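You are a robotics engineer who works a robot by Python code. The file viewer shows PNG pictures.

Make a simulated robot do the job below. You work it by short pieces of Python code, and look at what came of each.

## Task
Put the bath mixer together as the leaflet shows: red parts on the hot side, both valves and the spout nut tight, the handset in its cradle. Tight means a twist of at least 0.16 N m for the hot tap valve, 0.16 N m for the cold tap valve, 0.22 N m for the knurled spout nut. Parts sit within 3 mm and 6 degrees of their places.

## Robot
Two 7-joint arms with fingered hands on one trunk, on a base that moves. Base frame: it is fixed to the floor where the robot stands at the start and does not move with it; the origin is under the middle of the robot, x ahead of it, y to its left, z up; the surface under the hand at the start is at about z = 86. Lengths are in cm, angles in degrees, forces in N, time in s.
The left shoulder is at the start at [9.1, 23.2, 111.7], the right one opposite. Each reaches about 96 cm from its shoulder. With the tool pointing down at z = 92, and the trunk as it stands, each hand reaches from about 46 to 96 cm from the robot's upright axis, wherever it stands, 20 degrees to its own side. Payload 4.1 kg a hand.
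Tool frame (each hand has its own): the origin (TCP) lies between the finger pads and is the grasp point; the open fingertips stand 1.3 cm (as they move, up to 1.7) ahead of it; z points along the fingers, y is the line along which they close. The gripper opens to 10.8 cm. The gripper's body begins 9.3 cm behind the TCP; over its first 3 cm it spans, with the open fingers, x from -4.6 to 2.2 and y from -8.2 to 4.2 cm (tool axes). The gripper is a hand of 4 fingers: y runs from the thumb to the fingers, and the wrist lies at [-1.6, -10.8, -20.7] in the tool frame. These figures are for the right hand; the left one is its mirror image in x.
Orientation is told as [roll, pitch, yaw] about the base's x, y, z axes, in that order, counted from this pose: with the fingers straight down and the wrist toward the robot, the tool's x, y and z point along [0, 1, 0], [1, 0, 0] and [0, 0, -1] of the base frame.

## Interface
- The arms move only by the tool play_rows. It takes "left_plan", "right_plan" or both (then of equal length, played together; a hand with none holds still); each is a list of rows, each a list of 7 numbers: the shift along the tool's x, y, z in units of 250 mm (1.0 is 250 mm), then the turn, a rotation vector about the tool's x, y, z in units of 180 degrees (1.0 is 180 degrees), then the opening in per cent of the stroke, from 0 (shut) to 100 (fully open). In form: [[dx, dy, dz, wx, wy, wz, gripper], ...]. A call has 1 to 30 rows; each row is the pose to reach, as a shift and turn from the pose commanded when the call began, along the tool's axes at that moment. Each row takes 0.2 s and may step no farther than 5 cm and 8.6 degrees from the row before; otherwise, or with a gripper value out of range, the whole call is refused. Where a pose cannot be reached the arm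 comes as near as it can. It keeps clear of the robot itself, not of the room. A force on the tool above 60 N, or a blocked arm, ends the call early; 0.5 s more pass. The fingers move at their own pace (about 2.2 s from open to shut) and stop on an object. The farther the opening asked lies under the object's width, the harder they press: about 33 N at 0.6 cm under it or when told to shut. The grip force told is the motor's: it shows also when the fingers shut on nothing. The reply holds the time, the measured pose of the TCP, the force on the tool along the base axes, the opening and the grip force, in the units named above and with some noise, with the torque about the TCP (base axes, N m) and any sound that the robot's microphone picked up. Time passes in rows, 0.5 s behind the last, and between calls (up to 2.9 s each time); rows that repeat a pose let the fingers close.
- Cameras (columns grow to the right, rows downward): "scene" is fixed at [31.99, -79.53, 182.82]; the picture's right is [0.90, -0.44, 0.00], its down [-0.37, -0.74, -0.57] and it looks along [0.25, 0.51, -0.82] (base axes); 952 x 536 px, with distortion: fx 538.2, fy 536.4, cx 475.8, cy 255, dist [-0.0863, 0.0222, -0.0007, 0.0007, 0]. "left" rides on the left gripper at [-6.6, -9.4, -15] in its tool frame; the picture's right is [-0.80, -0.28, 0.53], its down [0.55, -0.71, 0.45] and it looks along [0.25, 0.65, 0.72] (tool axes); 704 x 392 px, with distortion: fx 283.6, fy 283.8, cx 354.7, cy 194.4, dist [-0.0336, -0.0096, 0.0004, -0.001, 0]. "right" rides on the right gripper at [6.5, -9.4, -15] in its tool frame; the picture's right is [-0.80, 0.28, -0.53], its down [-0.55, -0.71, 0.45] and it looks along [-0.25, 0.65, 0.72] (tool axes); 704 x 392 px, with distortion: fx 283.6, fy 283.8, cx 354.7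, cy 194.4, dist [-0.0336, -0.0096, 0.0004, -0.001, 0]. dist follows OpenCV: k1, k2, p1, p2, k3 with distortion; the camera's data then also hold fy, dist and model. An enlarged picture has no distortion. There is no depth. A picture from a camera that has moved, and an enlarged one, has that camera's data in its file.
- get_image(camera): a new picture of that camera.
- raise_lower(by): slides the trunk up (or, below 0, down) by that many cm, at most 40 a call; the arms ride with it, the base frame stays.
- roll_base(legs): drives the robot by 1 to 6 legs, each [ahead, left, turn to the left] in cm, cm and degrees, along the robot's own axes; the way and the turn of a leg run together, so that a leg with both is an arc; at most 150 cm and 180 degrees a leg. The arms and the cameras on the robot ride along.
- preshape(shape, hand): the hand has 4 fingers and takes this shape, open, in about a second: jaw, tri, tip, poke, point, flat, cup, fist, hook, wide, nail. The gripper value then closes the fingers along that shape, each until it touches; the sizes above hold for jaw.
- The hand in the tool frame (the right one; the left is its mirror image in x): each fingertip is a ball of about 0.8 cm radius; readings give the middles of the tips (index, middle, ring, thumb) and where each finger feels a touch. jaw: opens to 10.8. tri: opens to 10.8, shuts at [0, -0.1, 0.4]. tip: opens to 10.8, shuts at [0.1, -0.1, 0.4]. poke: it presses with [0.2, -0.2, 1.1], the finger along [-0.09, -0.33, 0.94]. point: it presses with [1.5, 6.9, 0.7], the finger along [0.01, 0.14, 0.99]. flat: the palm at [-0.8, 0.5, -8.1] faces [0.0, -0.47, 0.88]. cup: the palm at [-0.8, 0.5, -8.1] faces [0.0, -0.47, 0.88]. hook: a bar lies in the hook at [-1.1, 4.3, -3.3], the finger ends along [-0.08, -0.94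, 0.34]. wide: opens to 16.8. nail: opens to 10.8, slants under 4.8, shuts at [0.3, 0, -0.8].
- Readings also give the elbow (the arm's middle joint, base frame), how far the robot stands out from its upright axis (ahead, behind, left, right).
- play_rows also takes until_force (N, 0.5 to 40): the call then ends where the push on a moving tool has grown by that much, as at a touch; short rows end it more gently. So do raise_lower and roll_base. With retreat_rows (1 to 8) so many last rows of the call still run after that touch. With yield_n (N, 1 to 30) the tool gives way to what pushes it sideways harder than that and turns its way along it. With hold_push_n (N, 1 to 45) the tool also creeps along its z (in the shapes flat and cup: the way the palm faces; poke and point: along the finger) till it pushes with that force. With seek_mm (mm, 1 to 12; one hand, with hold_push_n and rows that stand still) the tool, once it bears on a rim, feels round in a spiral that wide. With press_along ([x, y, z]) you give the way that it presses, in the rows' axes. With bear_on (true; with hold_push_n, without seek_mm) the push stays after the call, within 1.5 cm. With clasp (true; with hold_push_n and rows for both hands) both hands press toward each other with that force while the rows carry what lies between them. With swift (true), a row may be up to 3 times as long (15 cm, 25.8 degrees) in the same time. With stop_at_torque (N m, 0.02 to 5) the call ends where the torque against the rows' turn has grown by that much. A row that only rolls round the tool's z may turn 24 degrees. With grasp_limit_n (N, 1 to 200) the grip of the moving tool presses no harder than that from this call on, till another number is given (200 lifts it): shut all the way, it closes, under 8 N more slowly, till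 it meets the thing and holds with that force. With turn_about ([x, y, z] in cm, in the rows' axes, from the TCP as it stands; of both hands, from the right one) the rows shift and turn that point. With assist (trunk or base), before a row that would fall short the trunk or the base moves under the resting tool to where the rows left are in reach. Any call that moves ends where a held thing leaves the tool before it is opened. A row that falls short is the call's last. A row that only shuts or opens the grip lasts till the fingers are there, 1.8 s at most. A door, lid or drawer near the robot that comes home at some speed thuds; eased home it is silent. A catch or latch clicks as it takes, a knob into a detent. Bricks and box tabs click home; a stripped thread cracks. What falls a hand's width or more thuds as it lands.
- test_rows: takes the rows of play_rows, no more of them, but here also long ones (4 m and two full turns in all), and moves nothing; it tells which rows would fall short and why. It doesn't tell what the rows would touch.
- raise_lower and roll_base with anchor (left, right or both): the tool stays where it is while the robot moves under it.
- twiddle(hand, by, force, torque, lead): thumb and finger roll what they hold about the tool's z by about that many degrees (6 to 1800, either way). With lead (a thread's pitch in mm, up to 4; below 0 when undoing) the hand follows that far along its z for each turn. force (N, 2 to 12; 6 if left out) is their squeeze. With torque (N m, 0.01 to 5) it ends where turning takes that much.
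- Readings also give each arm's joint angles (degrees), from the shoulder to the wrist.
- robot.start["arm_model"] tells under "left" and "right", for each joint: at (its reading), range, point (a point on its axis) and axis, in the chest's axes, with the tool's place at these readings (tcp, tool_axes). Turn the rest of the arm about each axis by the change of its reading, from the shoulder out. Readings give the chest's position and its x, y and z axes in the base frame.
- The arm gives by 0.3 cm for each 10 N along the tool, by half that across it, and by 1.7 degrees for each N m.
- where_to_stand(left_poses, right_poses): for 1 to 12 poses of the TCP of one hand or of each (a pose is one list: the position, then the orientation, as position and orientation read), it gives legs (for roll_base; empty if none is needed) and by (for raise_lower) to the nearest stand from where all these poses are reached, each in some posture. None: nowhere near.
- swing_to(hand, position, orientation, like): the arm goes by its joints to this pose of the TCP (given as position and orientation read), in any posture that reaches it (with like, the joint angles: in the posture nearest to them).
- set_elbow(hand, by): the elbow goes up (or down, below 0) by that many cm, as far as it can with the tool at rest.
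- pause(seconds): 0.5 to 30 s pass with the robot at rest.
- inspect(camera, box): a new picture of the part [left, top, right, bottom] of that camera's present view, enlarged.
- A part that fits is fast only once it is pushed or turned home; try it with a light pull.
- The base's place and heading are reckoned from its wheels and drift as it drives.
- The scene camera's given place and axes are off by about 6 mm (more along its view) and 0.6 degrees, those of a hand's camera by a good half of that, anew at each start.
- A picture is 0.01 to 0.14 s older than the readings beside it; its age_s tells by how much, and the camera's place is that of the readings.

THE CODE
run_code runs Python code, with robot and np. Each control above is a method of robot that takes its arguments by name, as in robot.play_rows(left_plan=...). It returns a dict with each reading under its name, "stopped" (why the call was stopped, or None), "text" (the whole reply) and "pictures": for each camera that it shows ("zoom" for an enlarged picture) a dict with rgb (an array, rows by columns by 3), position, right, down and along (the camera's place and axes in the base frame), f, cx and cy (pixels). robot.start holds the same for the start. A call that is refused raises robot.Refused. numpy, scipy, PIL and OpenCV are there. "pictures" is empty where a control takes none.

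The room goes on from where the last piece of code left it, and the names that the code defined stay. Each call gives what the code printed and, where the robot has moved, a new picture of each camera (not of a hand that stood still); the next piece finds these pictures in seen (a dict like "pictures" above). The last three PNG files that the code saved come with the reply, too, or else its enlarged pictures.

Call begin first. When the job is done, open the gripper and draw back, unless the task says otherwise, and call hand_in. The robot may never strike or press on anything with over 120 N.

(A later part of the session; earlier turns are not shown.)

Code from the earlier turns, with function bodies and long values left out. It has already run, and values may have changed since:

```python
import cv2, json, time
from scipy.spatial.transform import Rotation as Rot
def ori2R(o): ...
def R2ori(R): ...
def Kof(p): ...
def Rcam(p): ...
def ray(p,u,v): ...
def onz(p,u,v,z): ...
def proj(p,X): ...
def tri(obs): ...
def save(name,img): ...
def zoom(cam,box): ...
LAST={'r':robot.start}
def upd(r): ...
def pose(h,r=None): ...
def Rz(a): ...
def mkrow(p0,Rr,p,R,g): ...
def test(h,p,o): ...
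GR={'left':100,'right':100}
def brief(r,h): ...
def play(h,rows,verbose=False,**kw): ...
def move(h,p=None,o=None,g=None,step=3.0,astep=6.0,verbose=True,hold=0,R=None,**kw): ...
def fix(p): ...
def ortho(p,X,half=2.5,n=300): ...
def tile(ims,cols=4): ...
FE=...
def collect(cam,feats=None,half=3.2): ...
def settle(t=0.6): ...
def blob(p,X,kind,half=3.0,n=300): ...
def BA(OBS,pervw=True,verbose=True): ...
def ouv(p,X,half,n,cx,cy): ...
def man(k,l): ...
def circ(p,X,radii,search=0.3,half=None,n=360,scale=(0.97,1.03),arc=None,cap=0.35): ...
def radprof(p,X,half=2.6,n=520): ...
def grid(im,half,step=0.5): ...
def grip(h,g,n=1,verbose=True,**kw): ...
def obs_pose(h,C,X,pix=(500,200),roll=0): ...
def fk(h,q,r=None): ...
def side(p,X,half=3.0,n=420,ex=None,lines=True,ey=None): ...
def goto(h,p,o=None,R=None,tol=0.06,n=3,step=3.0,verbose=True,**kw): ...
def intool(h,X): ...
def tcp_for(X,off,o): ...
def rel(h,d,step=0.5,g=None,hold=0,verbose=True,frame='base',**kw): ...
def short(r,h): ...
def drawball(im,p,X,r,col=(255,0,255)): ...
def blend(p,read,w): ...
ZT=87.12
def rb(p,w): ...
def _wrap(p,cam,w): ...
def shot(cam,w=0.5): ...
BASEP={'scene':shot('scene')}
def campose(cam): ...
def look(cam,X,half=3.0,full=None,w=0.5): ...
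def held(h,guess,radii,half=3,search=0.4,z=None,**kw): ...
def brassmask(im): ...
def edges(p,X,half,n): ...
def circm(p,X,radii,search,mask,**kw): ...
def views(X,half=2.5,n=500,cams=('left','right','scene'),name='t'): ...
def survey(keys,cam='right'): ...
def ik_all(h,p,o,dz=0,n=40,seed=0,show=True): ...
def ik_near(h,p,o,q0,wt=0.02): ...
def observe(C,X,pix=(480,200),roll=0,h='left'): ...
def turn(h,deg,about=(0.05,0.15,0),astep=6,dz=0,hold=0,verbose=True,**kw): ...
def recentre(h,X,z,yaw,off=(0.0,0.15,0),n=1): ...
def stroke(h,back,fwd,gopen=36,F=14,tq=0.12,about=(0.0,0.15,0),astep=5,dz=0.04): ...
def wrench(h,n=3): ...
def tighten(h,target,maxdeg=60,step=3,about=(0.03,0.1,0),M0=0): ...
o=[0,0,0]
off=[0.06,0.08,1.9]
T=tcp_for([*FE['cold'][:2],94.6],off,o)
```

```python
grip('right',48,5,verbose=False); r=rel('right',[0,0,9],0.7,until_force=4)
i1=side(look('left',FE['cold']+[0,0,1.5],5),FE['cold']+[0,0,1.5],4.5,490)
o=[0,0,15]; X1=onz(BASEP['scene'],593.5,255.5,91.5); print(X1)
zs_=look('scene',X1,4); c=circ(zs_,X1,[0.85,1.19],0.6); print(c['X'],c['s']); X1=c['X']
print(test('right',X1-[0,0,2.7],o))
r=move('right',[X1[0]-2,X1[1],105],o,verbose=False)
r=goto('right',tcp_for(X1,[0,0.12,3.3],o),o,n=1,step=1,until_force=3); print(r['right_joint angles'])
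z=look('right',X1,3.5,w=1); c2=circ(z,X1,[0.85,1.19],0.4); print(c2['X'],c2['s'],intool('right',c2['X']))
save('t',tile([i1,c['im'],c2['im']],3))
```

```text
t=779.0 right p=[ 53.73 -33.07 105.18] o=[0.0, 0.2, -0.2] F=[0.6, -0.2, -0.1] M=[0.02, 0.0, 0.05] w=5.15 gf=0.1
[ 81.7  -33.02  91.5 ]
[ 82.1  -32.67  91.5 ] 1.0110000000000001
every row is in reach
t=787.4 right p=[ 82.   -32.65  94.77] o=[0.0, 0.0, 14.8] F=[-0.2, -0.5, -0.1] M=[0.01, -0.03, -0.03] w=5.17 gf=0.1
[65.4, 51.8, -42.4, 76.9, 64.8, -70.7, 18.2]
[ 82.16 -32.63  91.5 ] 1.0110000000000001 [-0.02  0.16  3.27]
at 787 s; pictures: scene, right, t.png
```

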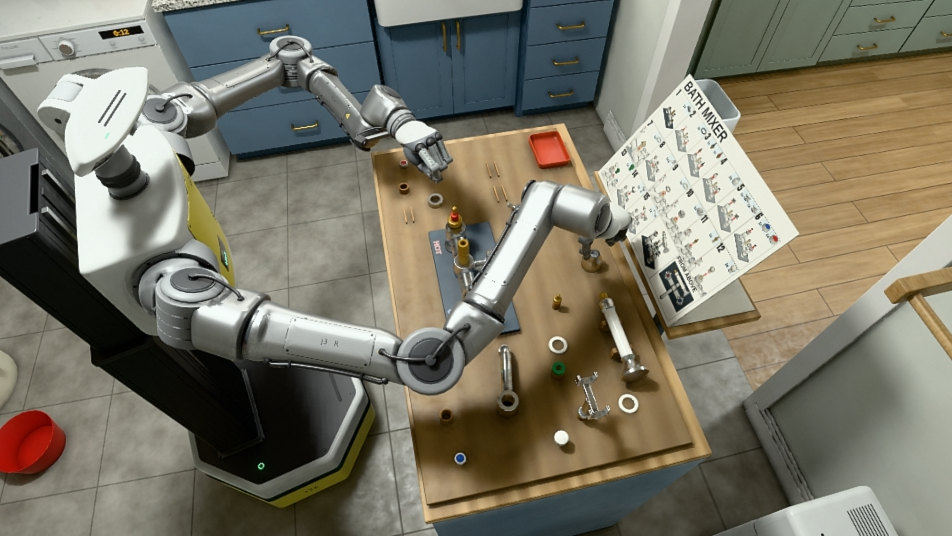

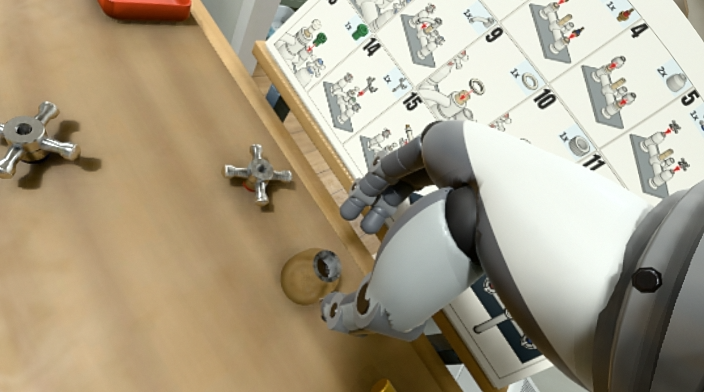

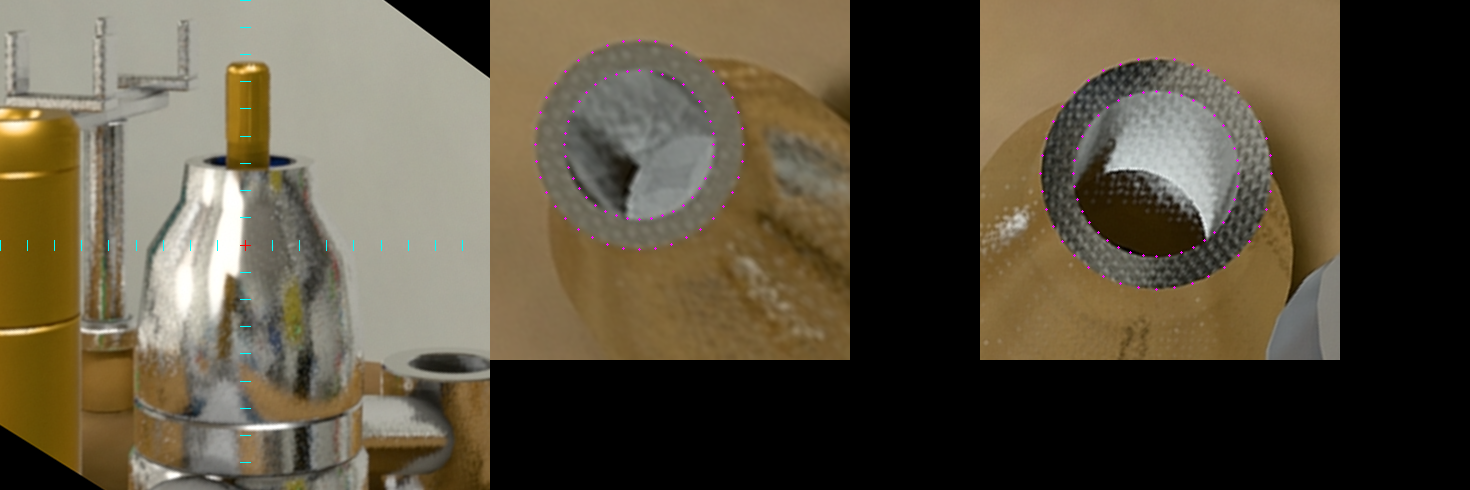

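```python
observe([56,14,106],FE['hot']+[0,0,2])
r=move('right',tcp_for([82.14,-32.64,88.42],[0,0.12,0.4],o),o,step=0.4,until_force=2.5,hold=2)
if not r['stopped']:
    r=grip('right',0,8,grasp_limit_n=8)
    r=rel('right',[0,0,3],0.4,until_force=6)
    r=rel('right',[-2,0,13],1,verbose=False)
    P,R=pose('right'); c=held('right',[0,0.12,-2.55],[0.85,1.19]); print(c['t'],c['s'])
    o=[0,0,10]; off=[c['t'][0],c['t'][1],1.85]; T=tcp_for([*FE['hot'][:2],94.6],off,o)
    r=move('right',[T[0],T[1],105.5],o,step=2,astep=5,verbose=False)
    r=goto('right',T+[0,0,6.8],o,step=1.0,n=1)
    r=rel('right',[0,0,-2.3],0.3,hold=2,until_force=3)
    zs=views(FE['hot']+[0,0,3.5],half=4.5,n=560)
```

```text
observer [ 64.94  -2.16 102.35] [83.4, 57.5, -91.6, 102.0, 34.1, 24.3, 51.8]
t=793.9 right p=[ 82.09 -32.78  88.93] o=[0.0, 0.0, 14.8] F=[-0.04, -0.04, -0.13] M=[0.04, -0.01, 0.02] w=5.17 gf=0.1 | right joints allow a turn about the tool's z of: [110.0, -50.0]
t=796.3 right p=[ 82.11 -32.75  88.91] o=[0.0, 0.0, 14.9] F=[-0.15, 0.02, 0.06] M=[0.02, 0.02, 0.02] w=3.41 gf=5.7 | right joints allow a turn about the tool's z of: [110.0, -50.0] | right_touch: [[0.75, 1.83, 0.51], [-0.82, 1.78, 0.41], -, [-0.01, -1.98, 0.29]] [[0.86, 2.39, 0.53], [-0.9, 2.38, 0.43], [-2.76, -0.62, -7.0], [-0.22, -2.62, 0.31]]
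t=798.4 right p=[ 81.99 -32.73  91.81] o=[0.0, 0.0, 14.9] F=[-0.9, -1.0, -0.4] M=[-0.03, 0.0, 0.01] w=3.26 gf=5.7 | right_touch: [[0.87, 1.88, 0.51], [-0.8, 1.82, 0.32], -, [0.01, -2.02, 0.47]]
[ 0.01  0.04 -2.55] 1.0110000000000001
t=808.6 right p=[ 58.05 -15.55 103.41] o=[-0.1, -0.2, 10.1] F=[-0.3, 0.3, -0.2] M=[0.02, -0.02, 0.02] w=3.33 gf=8.2
t=811.1 right p=[ 58.1  -15.47 101.22] o=[-0.1, -0.2, 10.1] F=[0.06, -0.19, -0.46] M=[0.0, -0.01, -0.02] w=3.32 gf=6.5 | right_touch: [[0.81, 1.8, 0.52], [-0.75, 1.8, 0.41], -, [0.04, -1.98, 0.27]]
left right= [-1.   -0.08] elev 13; right right= [-0.44 -0.9 ] elev 56; scene right= [ 0.92 -0.38] elev 50; 62px/cm
at 811 s; pictures: scene, right, left, t.png
```

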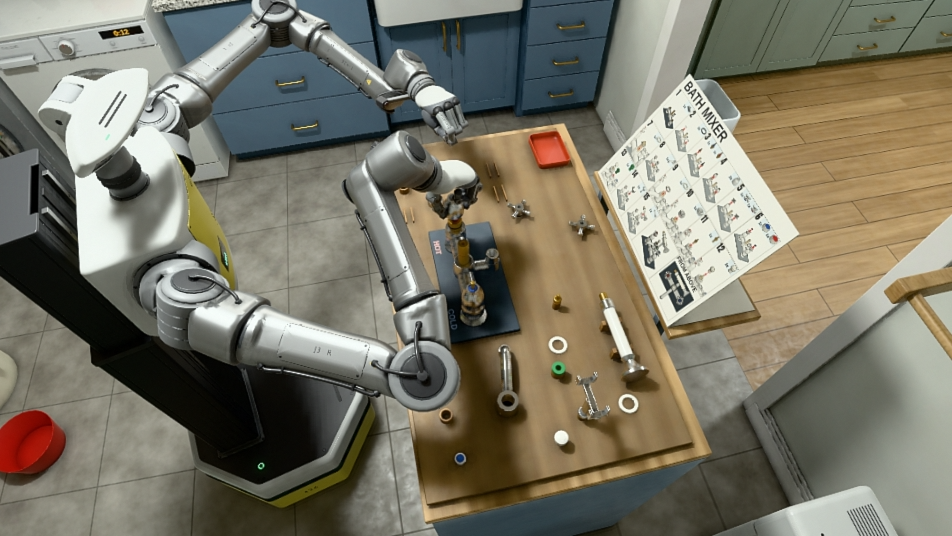

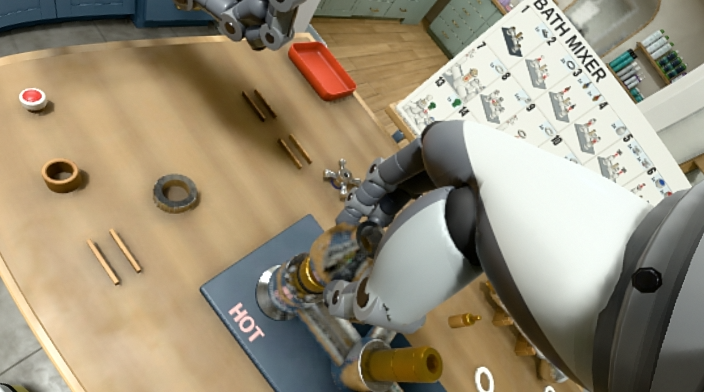

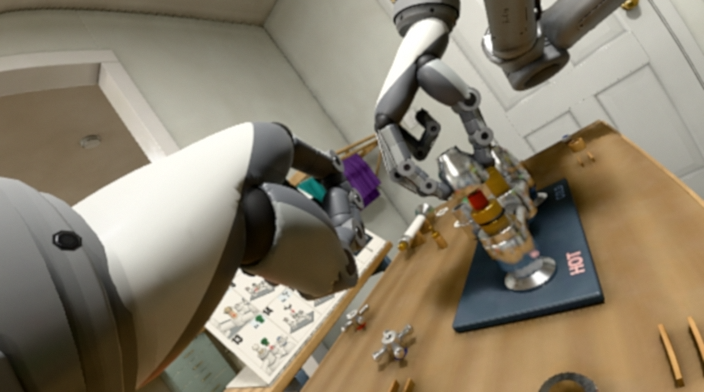

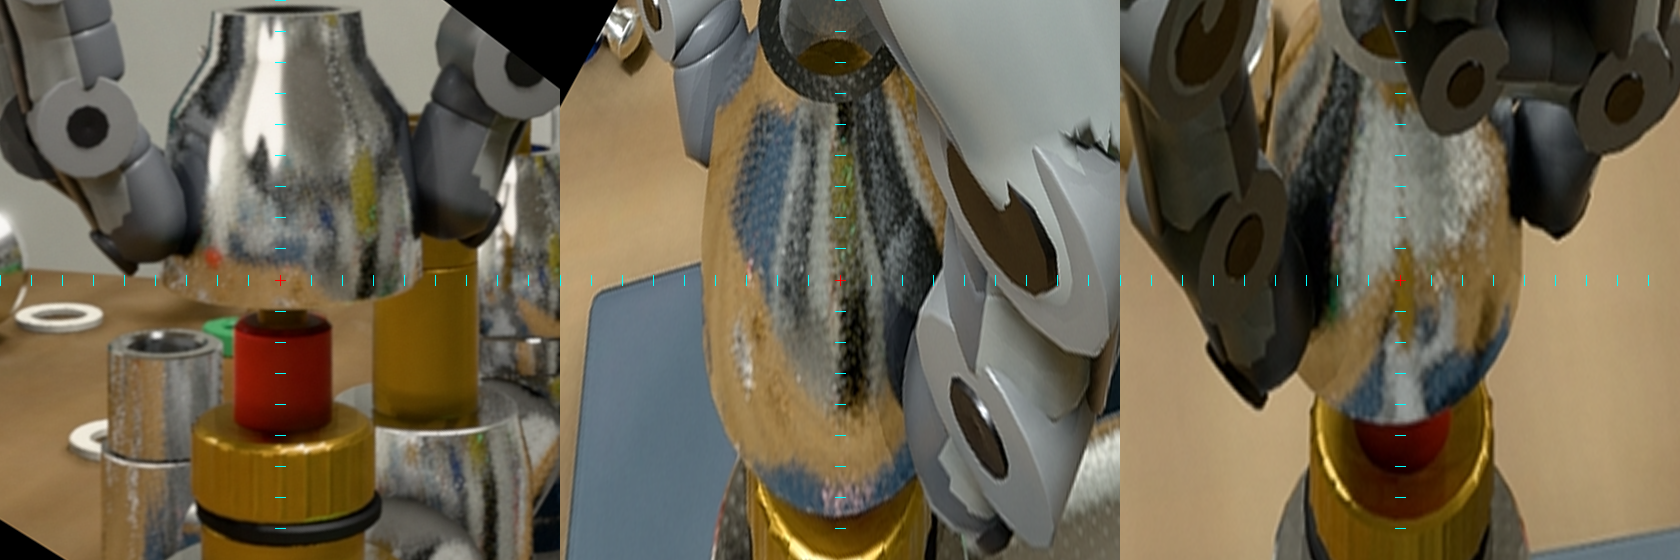

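```python
def relrot(h,d,rv,n=None,hold=1,about=(0,0,0),verbose=True,step=0.2,**kw):
    """shift d and turn rv (degrees), both in base axes, from the commanded pose"""
    R=pose(h)[1]; dt=R.T@np.array(d,float); w=R.T@np.array(rv,float)
    n=n or int(max(1,np.ceil(np.linalg.norm(d)/step),np.ceil(np.linalg.norm(rv)/1.0)))
    rows=[[float(x) for x in list(dt*(i+1)/n/25)+list(w*(i+1)/n/180)]+[GR[h]] for i in range(n)]; rows+=[rows[-1]]*hold
    r=robot.play_rows(**{h+'_plan':rows},turn_about=[float(a) for a in about],**kw); LAST['r']=r
    if verbose or r.get('stopped'): print(short(r,h)[:300])
    return r
r=relrot('right',[0.13,-0.17,-1.5],[0,-1.5,0],until_force=3)
zs=views(FE['hot']+[0,0,2.5],half=4.5,n=560,name='a',cams=('left','right'))
r=rel('right',[0,0,-2.0],0.1,until_force=3.5)
if not r['stopped']: r=rel('right',[0,0,-1.5],0.06,until_force=4)
zs=views(FE['hot']+[0,0,1.5],half=4.5,n=560,cams=('left','right'))
```

```text
t=813.4 right p=[ 58.31 -15.68  99.64] o=[0.0, -1.4, 10.0] F=[0.5, -0.3, -0.3] M=[0.02, 0.0, 0.01] w=3.27 gf=5.4 | right_touch: [[0.82, 1.78, 0.53], [-0.81, 1.76, 0.4], -, [0.03, -2.0, 0.34]]
left right= [-1.   -0.08] elev 14; right right= [-0.42 -0.91] elev 55; 62px/cm
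t=817.9 right p=[ 58.31 -15.61  97.67] o=[0.0, -1.3, 10.0] F=[-0.6, 0.7, -0.3] M=[-0.01, 0.0, 0.01] w=3.36 gf=5.6 | right_touch: [[0.8, 1.77, 0.53], [-0.77, 1.72, 0.41], -, [-0.01, -1.98, 0.28]]
t=823.7 right p=[ 58.34 -15.68  96.28] o=[0.0, -1.3, 10.0] F=[-0.3, -0.7, 1.5] M=[-0.02, 0.01, 0.01] w=3.27 gf=7.1 STOP:stopped in row 25 (right hand): the force on the tool changed by as much as was asked; the commanded pose now lies on the row's line, as far along as the tool got | stopped in row 25 (right hand): the force on the tool changed by as much as was asked; the commanded pose now lies on the row's line, as far along as the tool got | right_touch: [[0.75, 1.87, 0.58], [-0.76, 1.69, 0.44], -, [-0.04, -1.97, 0.27]]
left right= [-1.   -0.08] elev 16; right right= [-0.41 -0.91] elev 50; 62px/cm
at 824 s; pictures: scene, right, a.png, t.png
```

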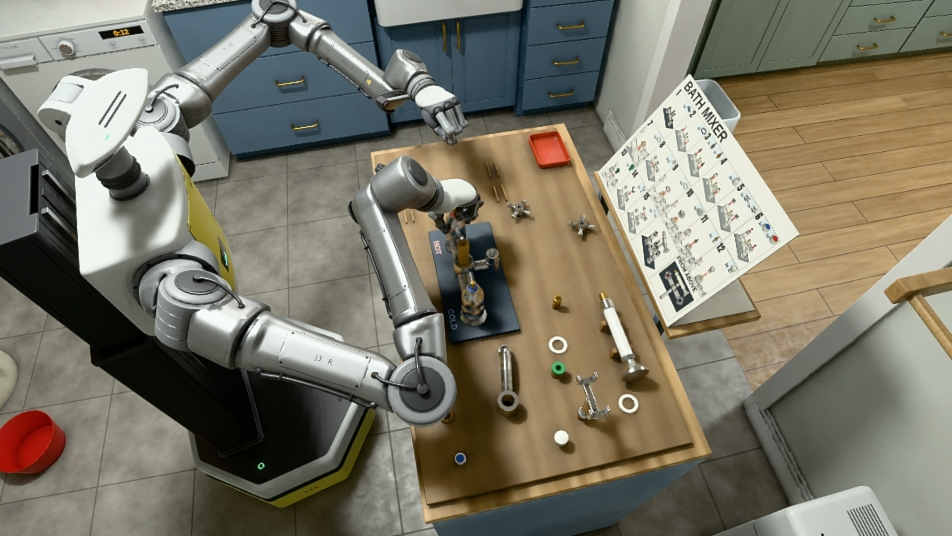

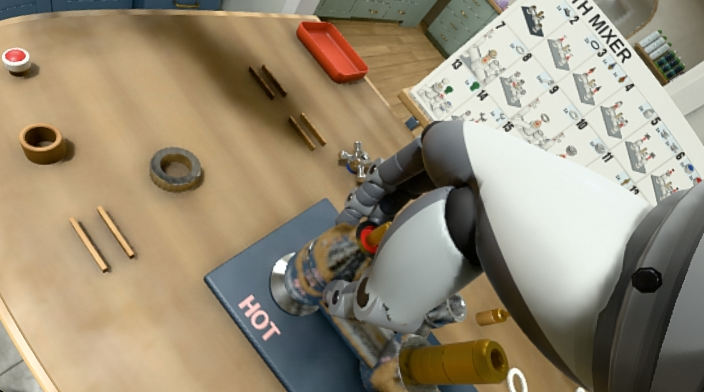

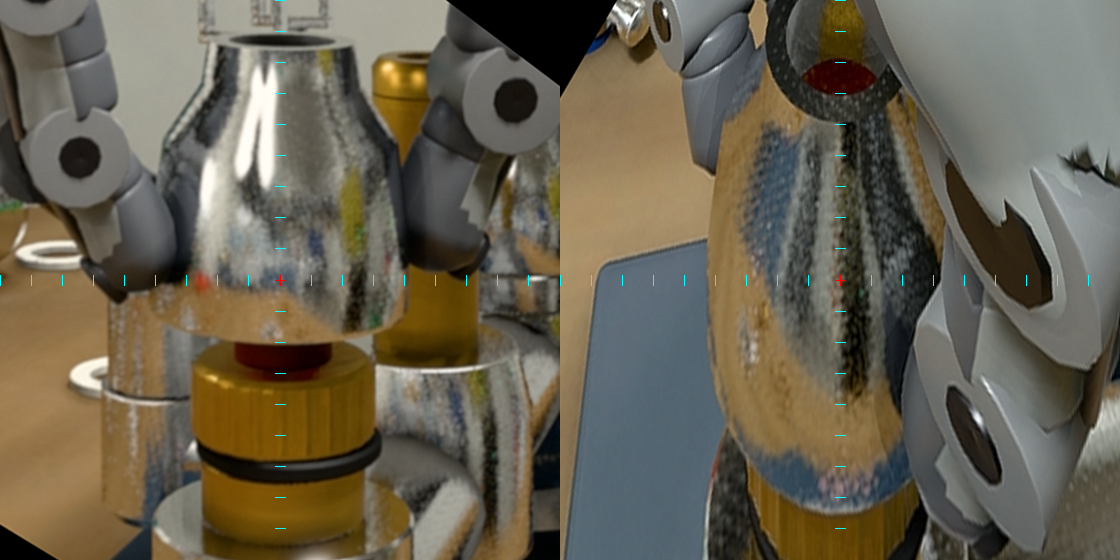

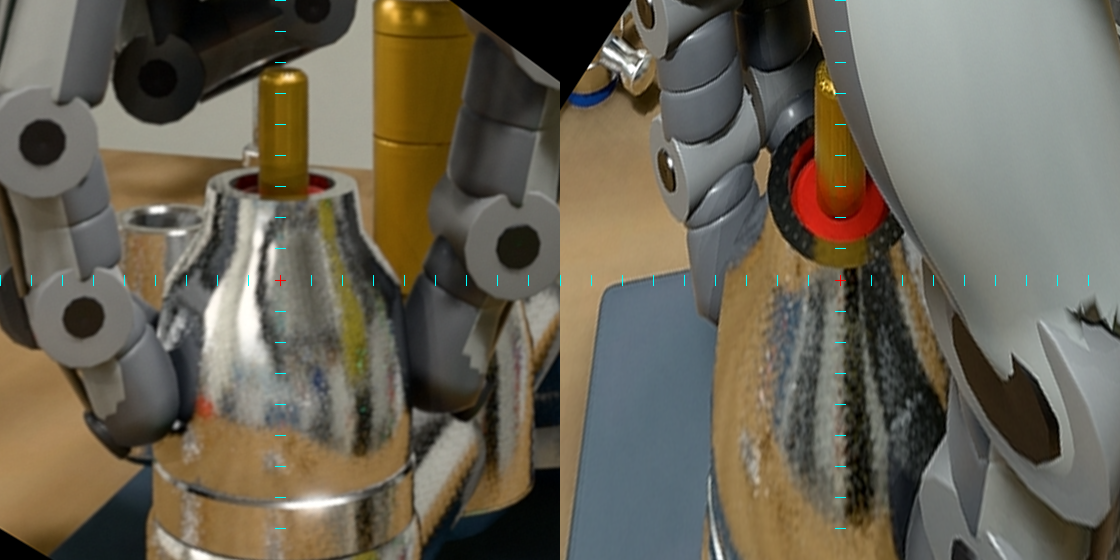

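```python
grip('right',48,5,verbose=False); r=rel('right',[0,0,9],0.7,until_force=4)
i1=side(look('left',FE['hot']+[0,0,1.5],5),FE['hot']+[0,0,1.5],4.5,490)
r=move('right',[76,-25,104],[0,0,15],verbose=False); settle()
FE['hB']=np.array([75.0,-13.3,89.]);FE['hR']=np.array([85.2,-23.5,89.])
HZ={k:[look(c,FE[k],4.2) for c in ('right','scene','left')] for k in ('hB','hR')}
save('t',tile([cv2.resize(z['rgb'],(528,294)) if z else np.zeros((294,528,3),np.uint8) for k in HZ for z in HZ[k]],3)); save('a',i1)
```

```text
t=830.0 right p=[ 58.24 -15.7  105.24] o=[0.0, -1.3, 10.0] F=[0.1, -0.2, 0.3] M=[0.0, -0.02, -0.04] w=5.13 gf=0.1
at 832 s; pictures: scene, right, t.png, a.png
```

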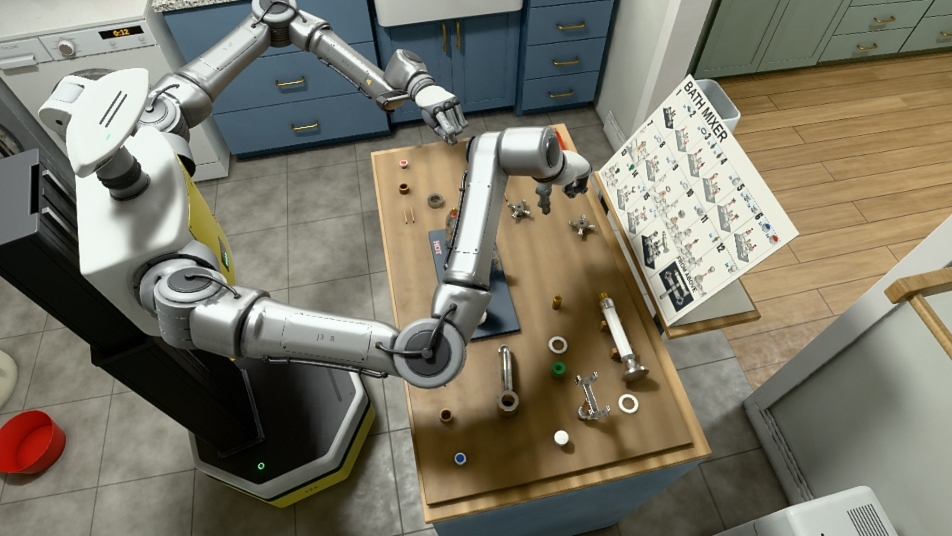

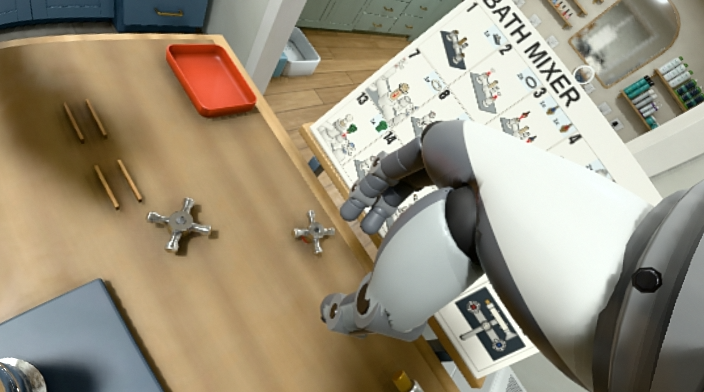

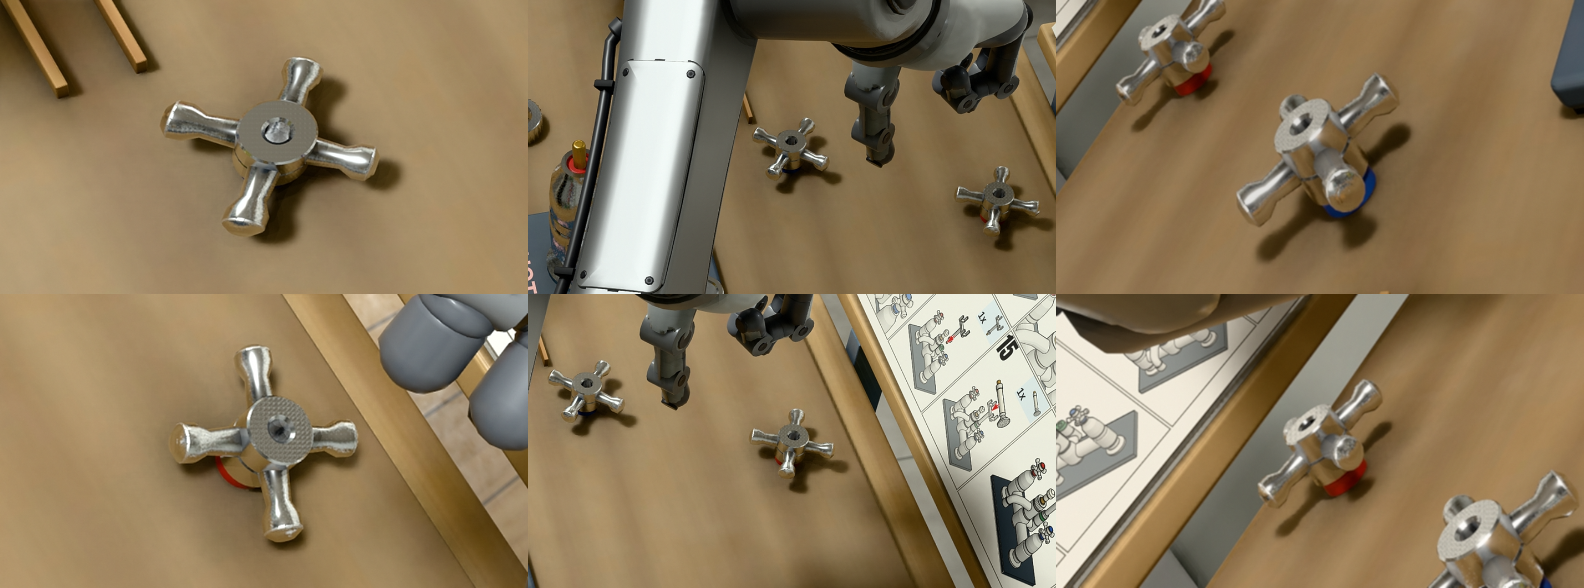

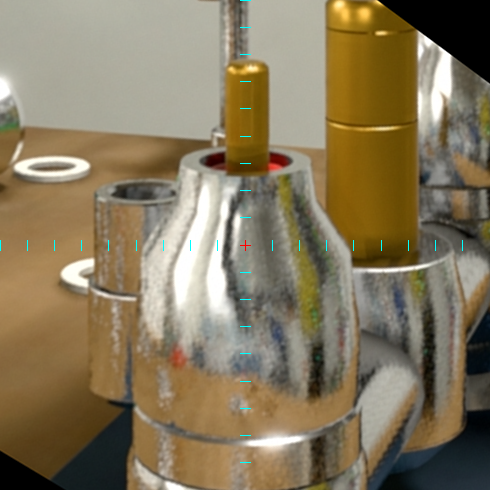

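```python
def up(z,x,y): return (z,x*z['rgb'].shape[1]/528,y*z['rgb'].shape[0]/294)
a=tri([up(HZ['hB'][0],277,131),up(HZ['hB'][1],792-528,141),up(HZ['hB'][2],1302-1056,123)])
b=tri([up(HZ['hR'][0],280,428-294),up(HZ['hR'][1],794-528,436-294),up(HZ['hR'][2],1307-1056,423-294)])
print(a,b); FE['hB'],FE['hR']=a[0],b[0]
ims=[]
for k in ('hB','hR'):
    X=FE[k]; ims+=[grid(ortho(HZ[k][0],X-[0,0,0.55],3.5,490),3.5),grid(ortho(HZ[k][1],X-[0,0,0.55],3.5,490),3.5),side(HZ[k][2],X-[0,0,1],3.5,490)]
save('t',tile(ims,3))
```

```text
(array([ 75.05, -13.3 ,  89.71]), [0.04, 0.02, 0.06]) (array([ 85.33, -23.62,  89.69]), [0.05, 0.03, 0.03])
at 832 s; pictures: t.png
```

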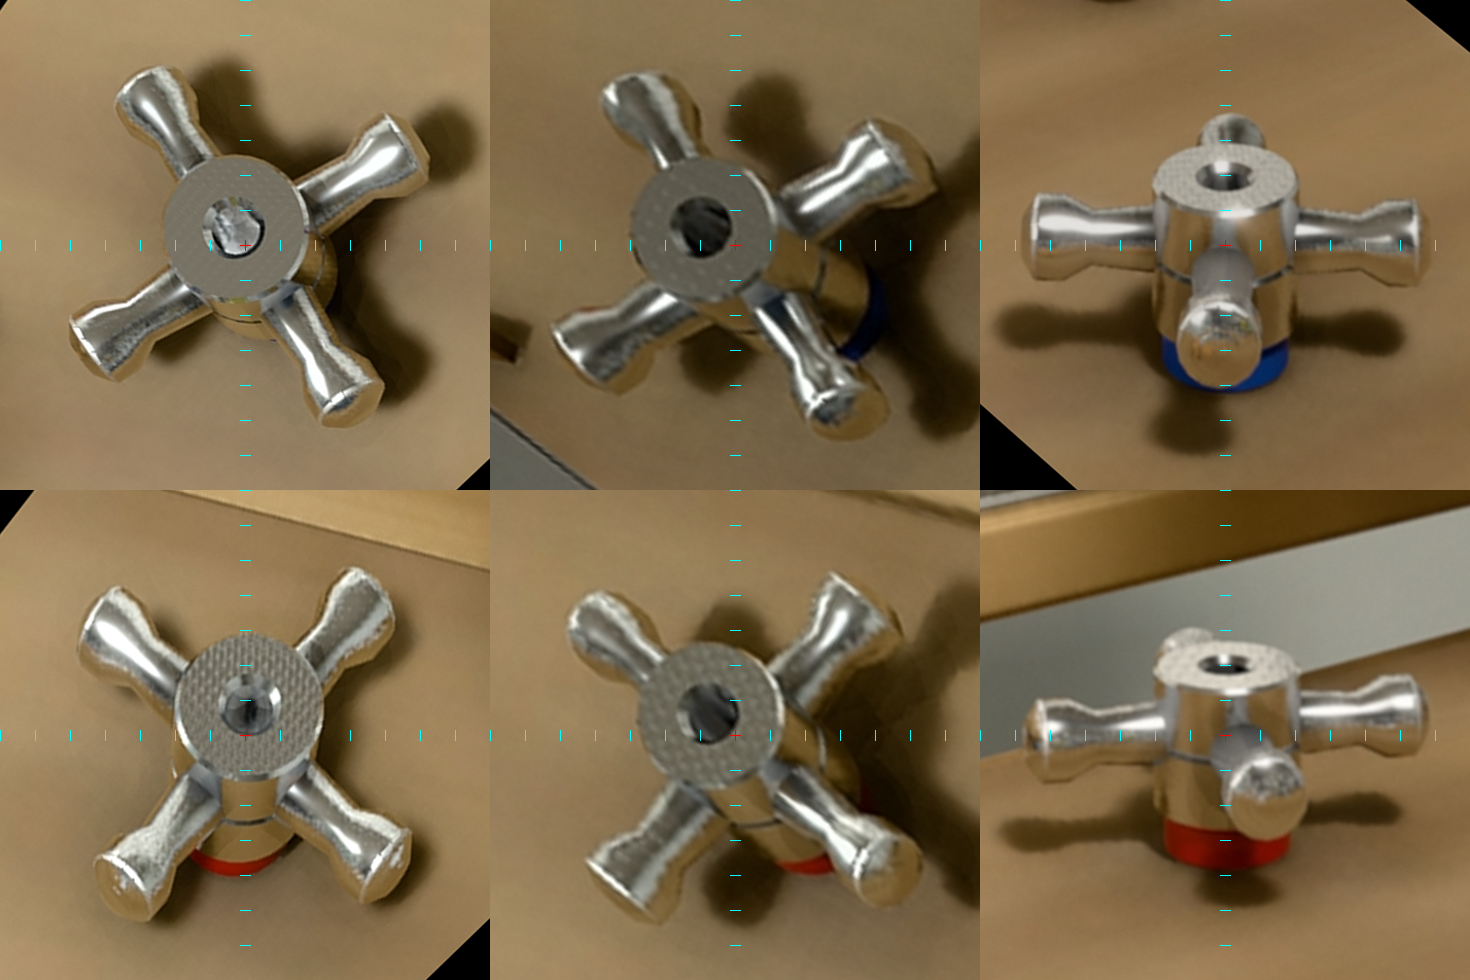

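```python
LAST['r']=robot.preshape(shape='tip',hand='right'); r=grip('right',32,8,verbose=False,grasp_limit_n=200)
o=[0,0,5.1]; X=FE['hR']
r=goto('right',tcp_for(X,[0,0,8],o),o,n=0,verbose=False)
r=goto('right',tcp_for(X,[-0.02,0,2.0],o),o,n=1,step=1,until_force=3)
z=look('right',X,3.5,w=1); c=circ(z,X,[0.42,1.0],0.35); t=intool('right',c['X']); print(c['X'],c['s'],t)
r=rel('right',[t[0]+0.02,t[1]-0.0,t[2]+0.3],0.25,frame='tool',hold=2,until_force=2.5)
z=look('right',X,3.5,w=1); c2=circ(z,X,[0.42,1.0],0.35); print(c2['X'],c2['s'],intool('right',c2['X']),r['right_fingertips'])
save('t',tile([c['im'],c2['im'],z['rgb'],side(look('left',X,4),X,3.5,390)],2))
```

```text
t=842.3 right p=[ 85.39 -23.49  91.51] o=[-0.4, 0.1, 5.0] F=[0.6, -0.3, 0.3] M=[-0.06, -0.05, -0.01] w=3.37 gf=0.1
[ 85.31 -23.59  89.69] 0.992 [-0.08 -0.08  1.82]
t=845.7 right p=[ 85.58 -23.72  90.59] o=[-0.4, -0.6, 5.0] F=[0.1, 0.4, -0.38] M=[0.0, 0.02, -0.03] w=3.37 gf=0.1 STOP:stopped in row 11 (right hand): the arm was blocked (forearm on something outside); the commanded pose is now the measured one | the right forearm leant on something, up to 70 N | hardest press of base, trunk or arm so far: 69 N | stops so far: 1 | stopped in row 11 (right hand): the arm was blocked (forearm on something outside); the commanded pose is now the measured one
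[ 85.36 -23.65  89.69] 0.992 [ 0.1  -0.22  0.9 ] [[0.0, 2.53, 0.44], [-1.0, -0.44, -5.1], [-2.64, -0.83, -5.96], [-0.2, -2.58, 0.26]]
at 846 s; hardest press of base, trunk or arm so far: 69 N; pictures: scene, right, t.png
```

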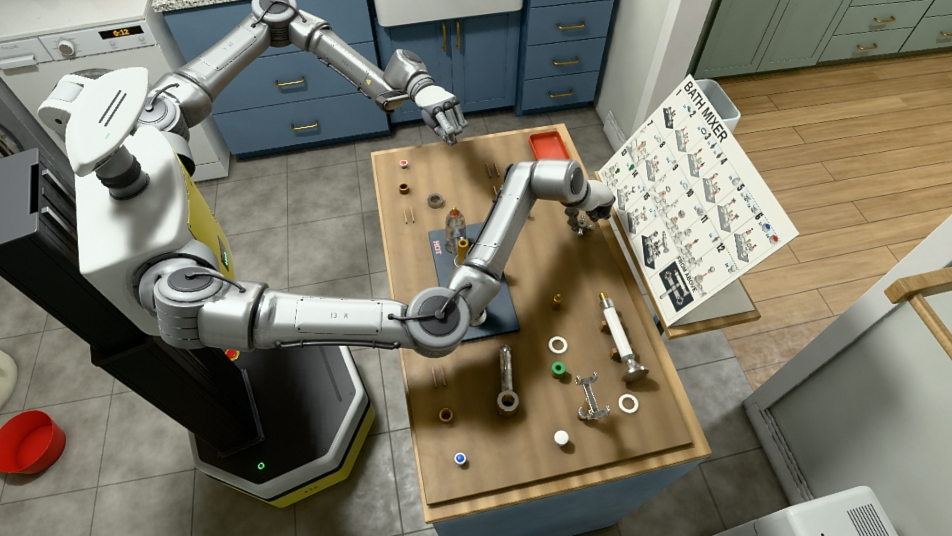

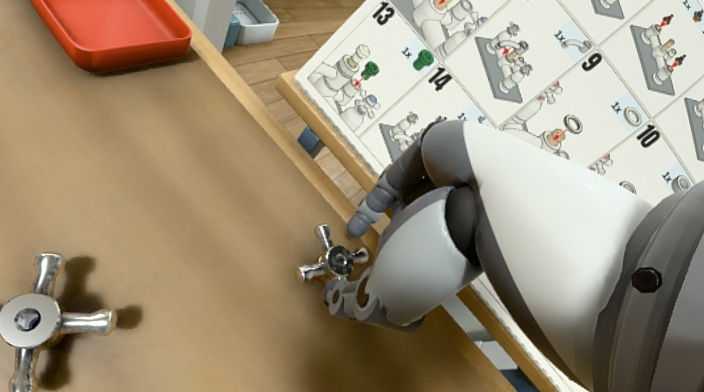

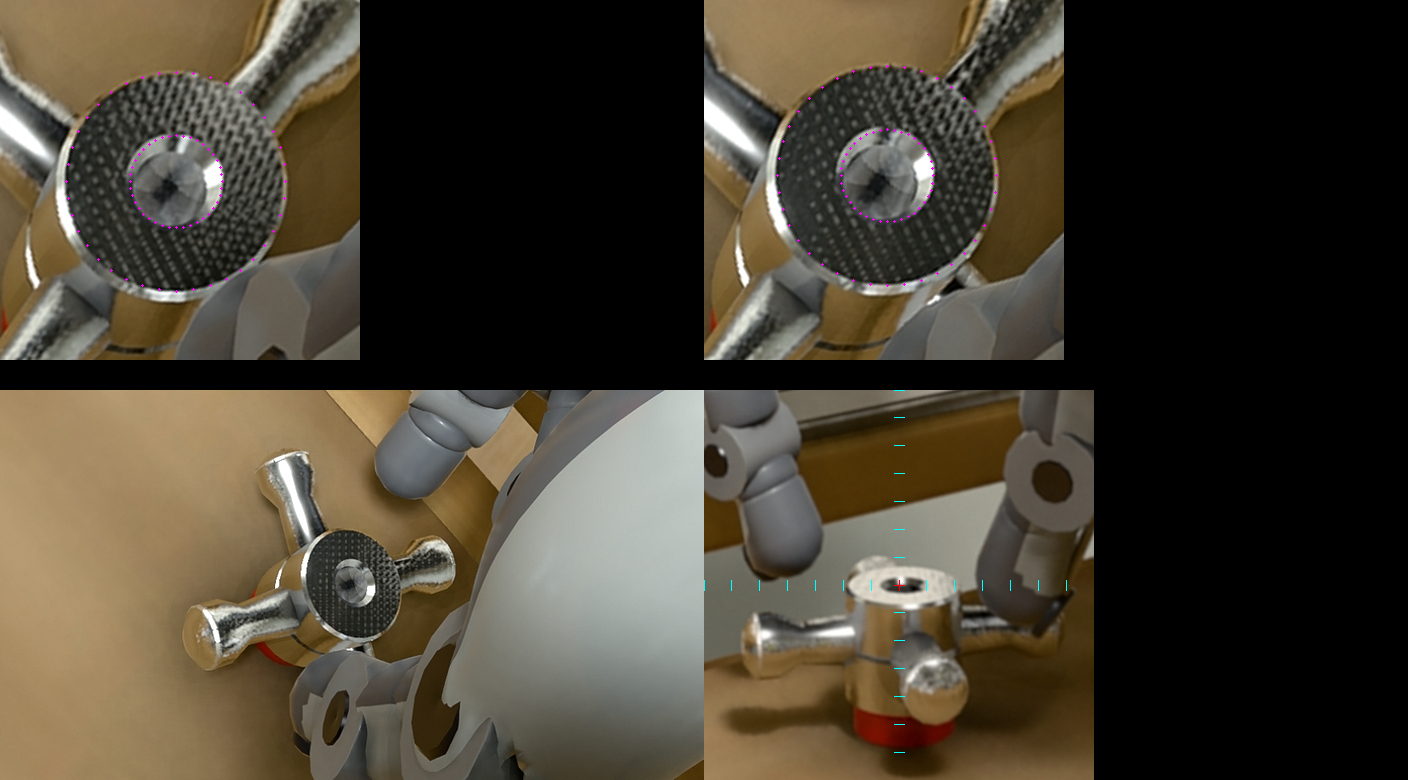

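```python
q=LAST['r']['right_joint angles']; rr_=LAST['r']; print(q,rr_['right_elbow'],rr_['chest position']); pts=fk('right',q)[2]; print(pts)
def segd(a,b,p):
    t=np.clip((p-a)@(b-a)/((b-a)@(b-a)),0,1); return np.linalg.norm(a+t*(b-a)-p),round(float(t),2)
for nm,p in (('coldspindle',[53.77,-33.01,100.7]),('post',[56,-24.27,100.85]),('hot',[58.2,-15.55,100.7])):
    print(nm,[segd(pts[i],pts[j],np.array(p)) for i,j in ((3,4),(4,5),(3,5))])
i0=look('left',[55,-30,101],9)['rgb']
r=rel('right',[0,0,12],1.5)
X=FE['cold']+[0,0,1.5]
save('t',tile([i0,look('scene',[55.5,-26,96],12)['rgb'][:,100:850]],2))
```

```text
[69.6, 41.7, -52.8, 71.5, 53.6, -67.7, 37.1] [43.11, -39.34, 105.28] [0.64, 0.03, 109.79]
[[  7.24 -16.29 109.85]
 [  9.28 -23.23 111.22]
 [ 19.07 -28.86 109.14]
 [ 43.56 -39.4  104.98]
 [ 53.67 -35.06 105.77]
 [ 74.37 -25.85 111.51]
 [ 77.73 -25.6  107.17]]
coldspindle [(np.float64(5.468659840210478), 1.0), (np.float64(5.468659840210478), 0.0), (np.float64(6.704180153443931), 0.32)]
post [(np.float64(12.084152494088118), 1.0), (np.float64(10.951676291380906), 0.22), (np.float64(11.519762443394486), 0.48)]
hot [(np.float64(20.659415097629395), 1.0), (np.float64(17.81819321373185), 0.45), (np.float64(18.101526602102314), 0.63)]
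t=848.4 right p=[ 85.5  -23.58 102.63] o=[-0.4, -0.6, 5.0] F=[0.2, 0.3, 0.6] M=[0.02, 0.02, 0.01] w=3.37 gf=0.0 | hardest press of base, trunk or arm so far: 69 N | stops so far: 1
at 848 s; hardest press of base, trunk or arm so far: 69 N; pictures: scene, right, t.png
```

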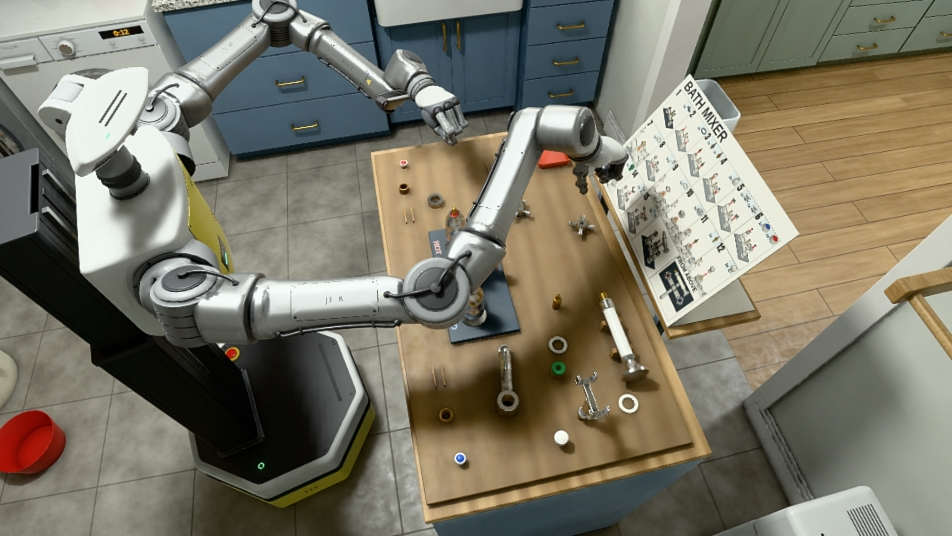

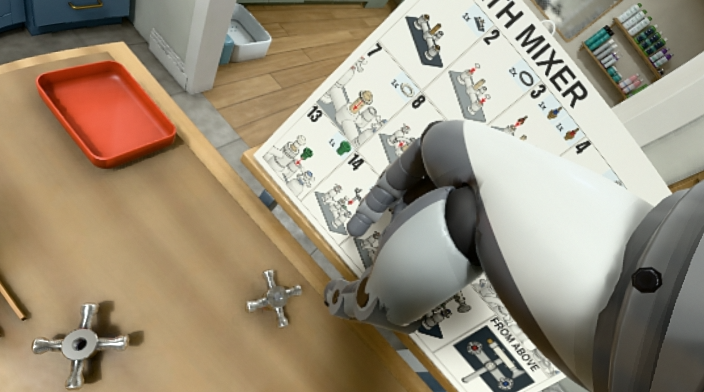

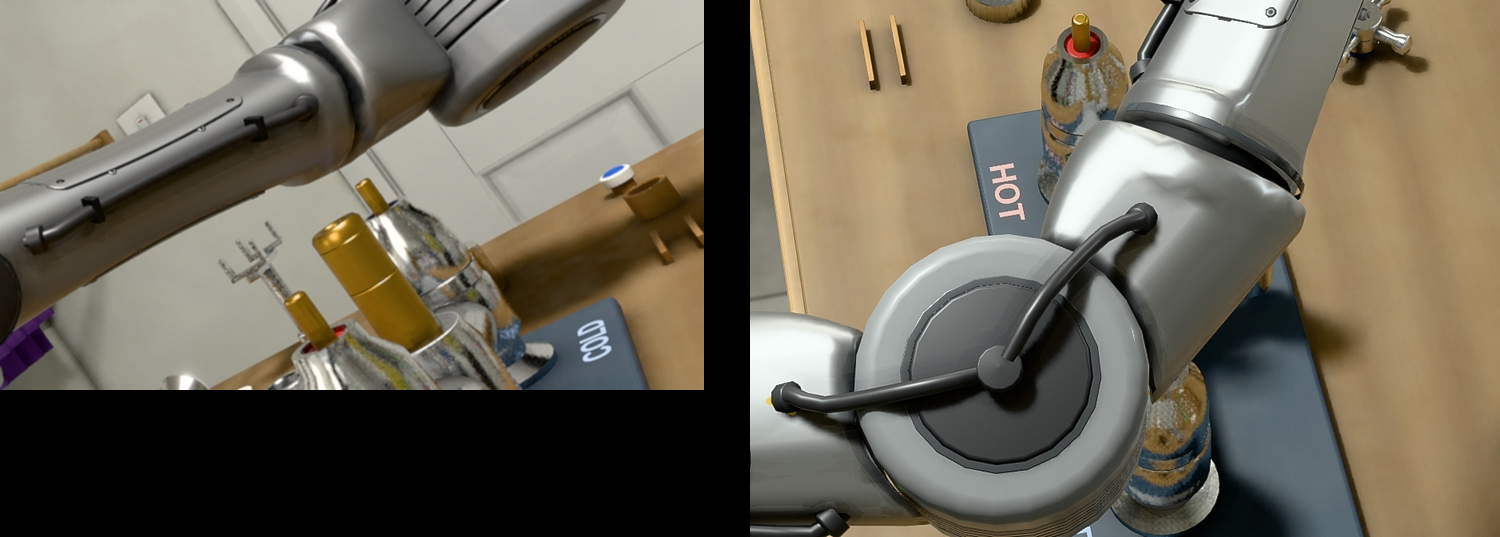

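```python
OBST={'cold':([53.77,-33.01,100.0],1.0),'post':([56,-24.27,100.0],1.2),'hot':([58.2,-15.55,100.0],1.0),'cradle':([62.25,-59.9,96.5],4.0)}
def armclear(h,q=None):
    q=LAST['r'][h+'_joint angles'] if q is None else q
    P,R,pts=fk(h,q); best=(99,None)
    for nm,(p,rad) in OBST.items():
        for lab,i,j,ra in (('upper',2,3,6),('elbow',3,3,9),('fore1',3,4,6),('fore2',4,5,5.2),('wrist',5,6,5.5)):
            d=(np.linalg.norm(pts[i]-p) if i==j else segd(pts[i],pts[j],np.array(p))[0])-ra-rad
            if d<best[0]: best=(round(float(d),1),lab+'-'+nm)
    low=min(pts[3][2]-9,pts[4][2]-5.5,pts[5][2]-5.5,pts[6][2]-5.5)-ZT
    return best+(round(float(low),1),)
def predict(h,p,o): return armclear(h,ik_near(h,np.array(p,float),o,LAST['r'][h+'_joint angles'])[0])
_move=move
def move(h,p=None,o=None,g=None,R=None,force=False,**kw):
    P0,R0_=pose(h); p=P0 if p is None else np.array(p,float); Rb=R if R is not None else (R0_ if o is None else ori2R(o))
    if np.linalg.norm(p-P0)>1 and not force:
        q=LAST['r'][h+'_joint angles']; dv=Rot.from_matrix(R0_.T@Rb).as_rotvec()
        for s in (0.33,0.66,1):
            q=ik_near(h,P0+(p-P0)*s,R2ori(R0_@Rot.from_rotvec(dv*s).as_matrix()),q)[0]; c=armclear(h,q)
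            if c[0]<2.5 and c[0]<armclear(h)[0]: raise RuntimeError(f'arm clearance {c} at {s}')
    r=_move(h,p,R=Rb,g=g,**kw); c=armclear(h)
    if c[0]<6: print('CLEARANCE',h,c)
    return r
print(armclear('right',q),armclear('right'))
r=robot.raise_lower(by=14); LAST['r']=r; print(short(r,'right'),r['chest position'],r['left_position'],r['robot x, y, heading'])
o=[0,0,5.1]
print(test('right',FE['hR']-[0,0,0.3],o),predict('right',FE['hR']-[0,0,0.3],o))
observe([56,14,106],FE['hot']+[0,0,3])
r=goto('right',tcp_for(FE['hR'],[0,0,8],o),o,n=0); print(r['right_elbow'],armclear('right'),predict('right',FE['hR']-[0,0,0.3],o))
```

```text
(-0.9, 'fore1-cold', 8.9) (5.5, 'elbow-cold', 15.3)
t=850.7 right p=[ 85.73 -23.65 116.62] o=[-0.4, -0.6, 5.0] F=[0.2, 1.5, -0.4] M=[-0.02, 0.0, 0.03] w=3.37 gf=0.1 | hardest press of base, trunk or arm so far: 69 N | stops so far: 1 [0.7, -0.14, 123.97] [65.02, -2.02, 116.23] [-0.07, 0.1, 0.0]
every row is in reach (2.6, 'fore1-cold', 13.0)
observer [ 64.95  -2.27 102.88] [67.9, 50.3, -88.5, 95.3, 31.7, 27.5, 40.7]
t=855.3 right p=[ 85.3  -23.6   97.71] o=[-0.2, -0.1, 5.0] F=[-0.1, 0.3, -1.1] M=[-0.01, -0.01, 0.01] w=3.37 gf=0.1
[42.63, -39.51, 115.61] (8.5, 'fore1-cold', 19.6) (2.5, 'fore1-cold', 12.9)
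at 855 s; hardest press of base, trunk or arm so far: 69 N; pictures: scene, right, left
```

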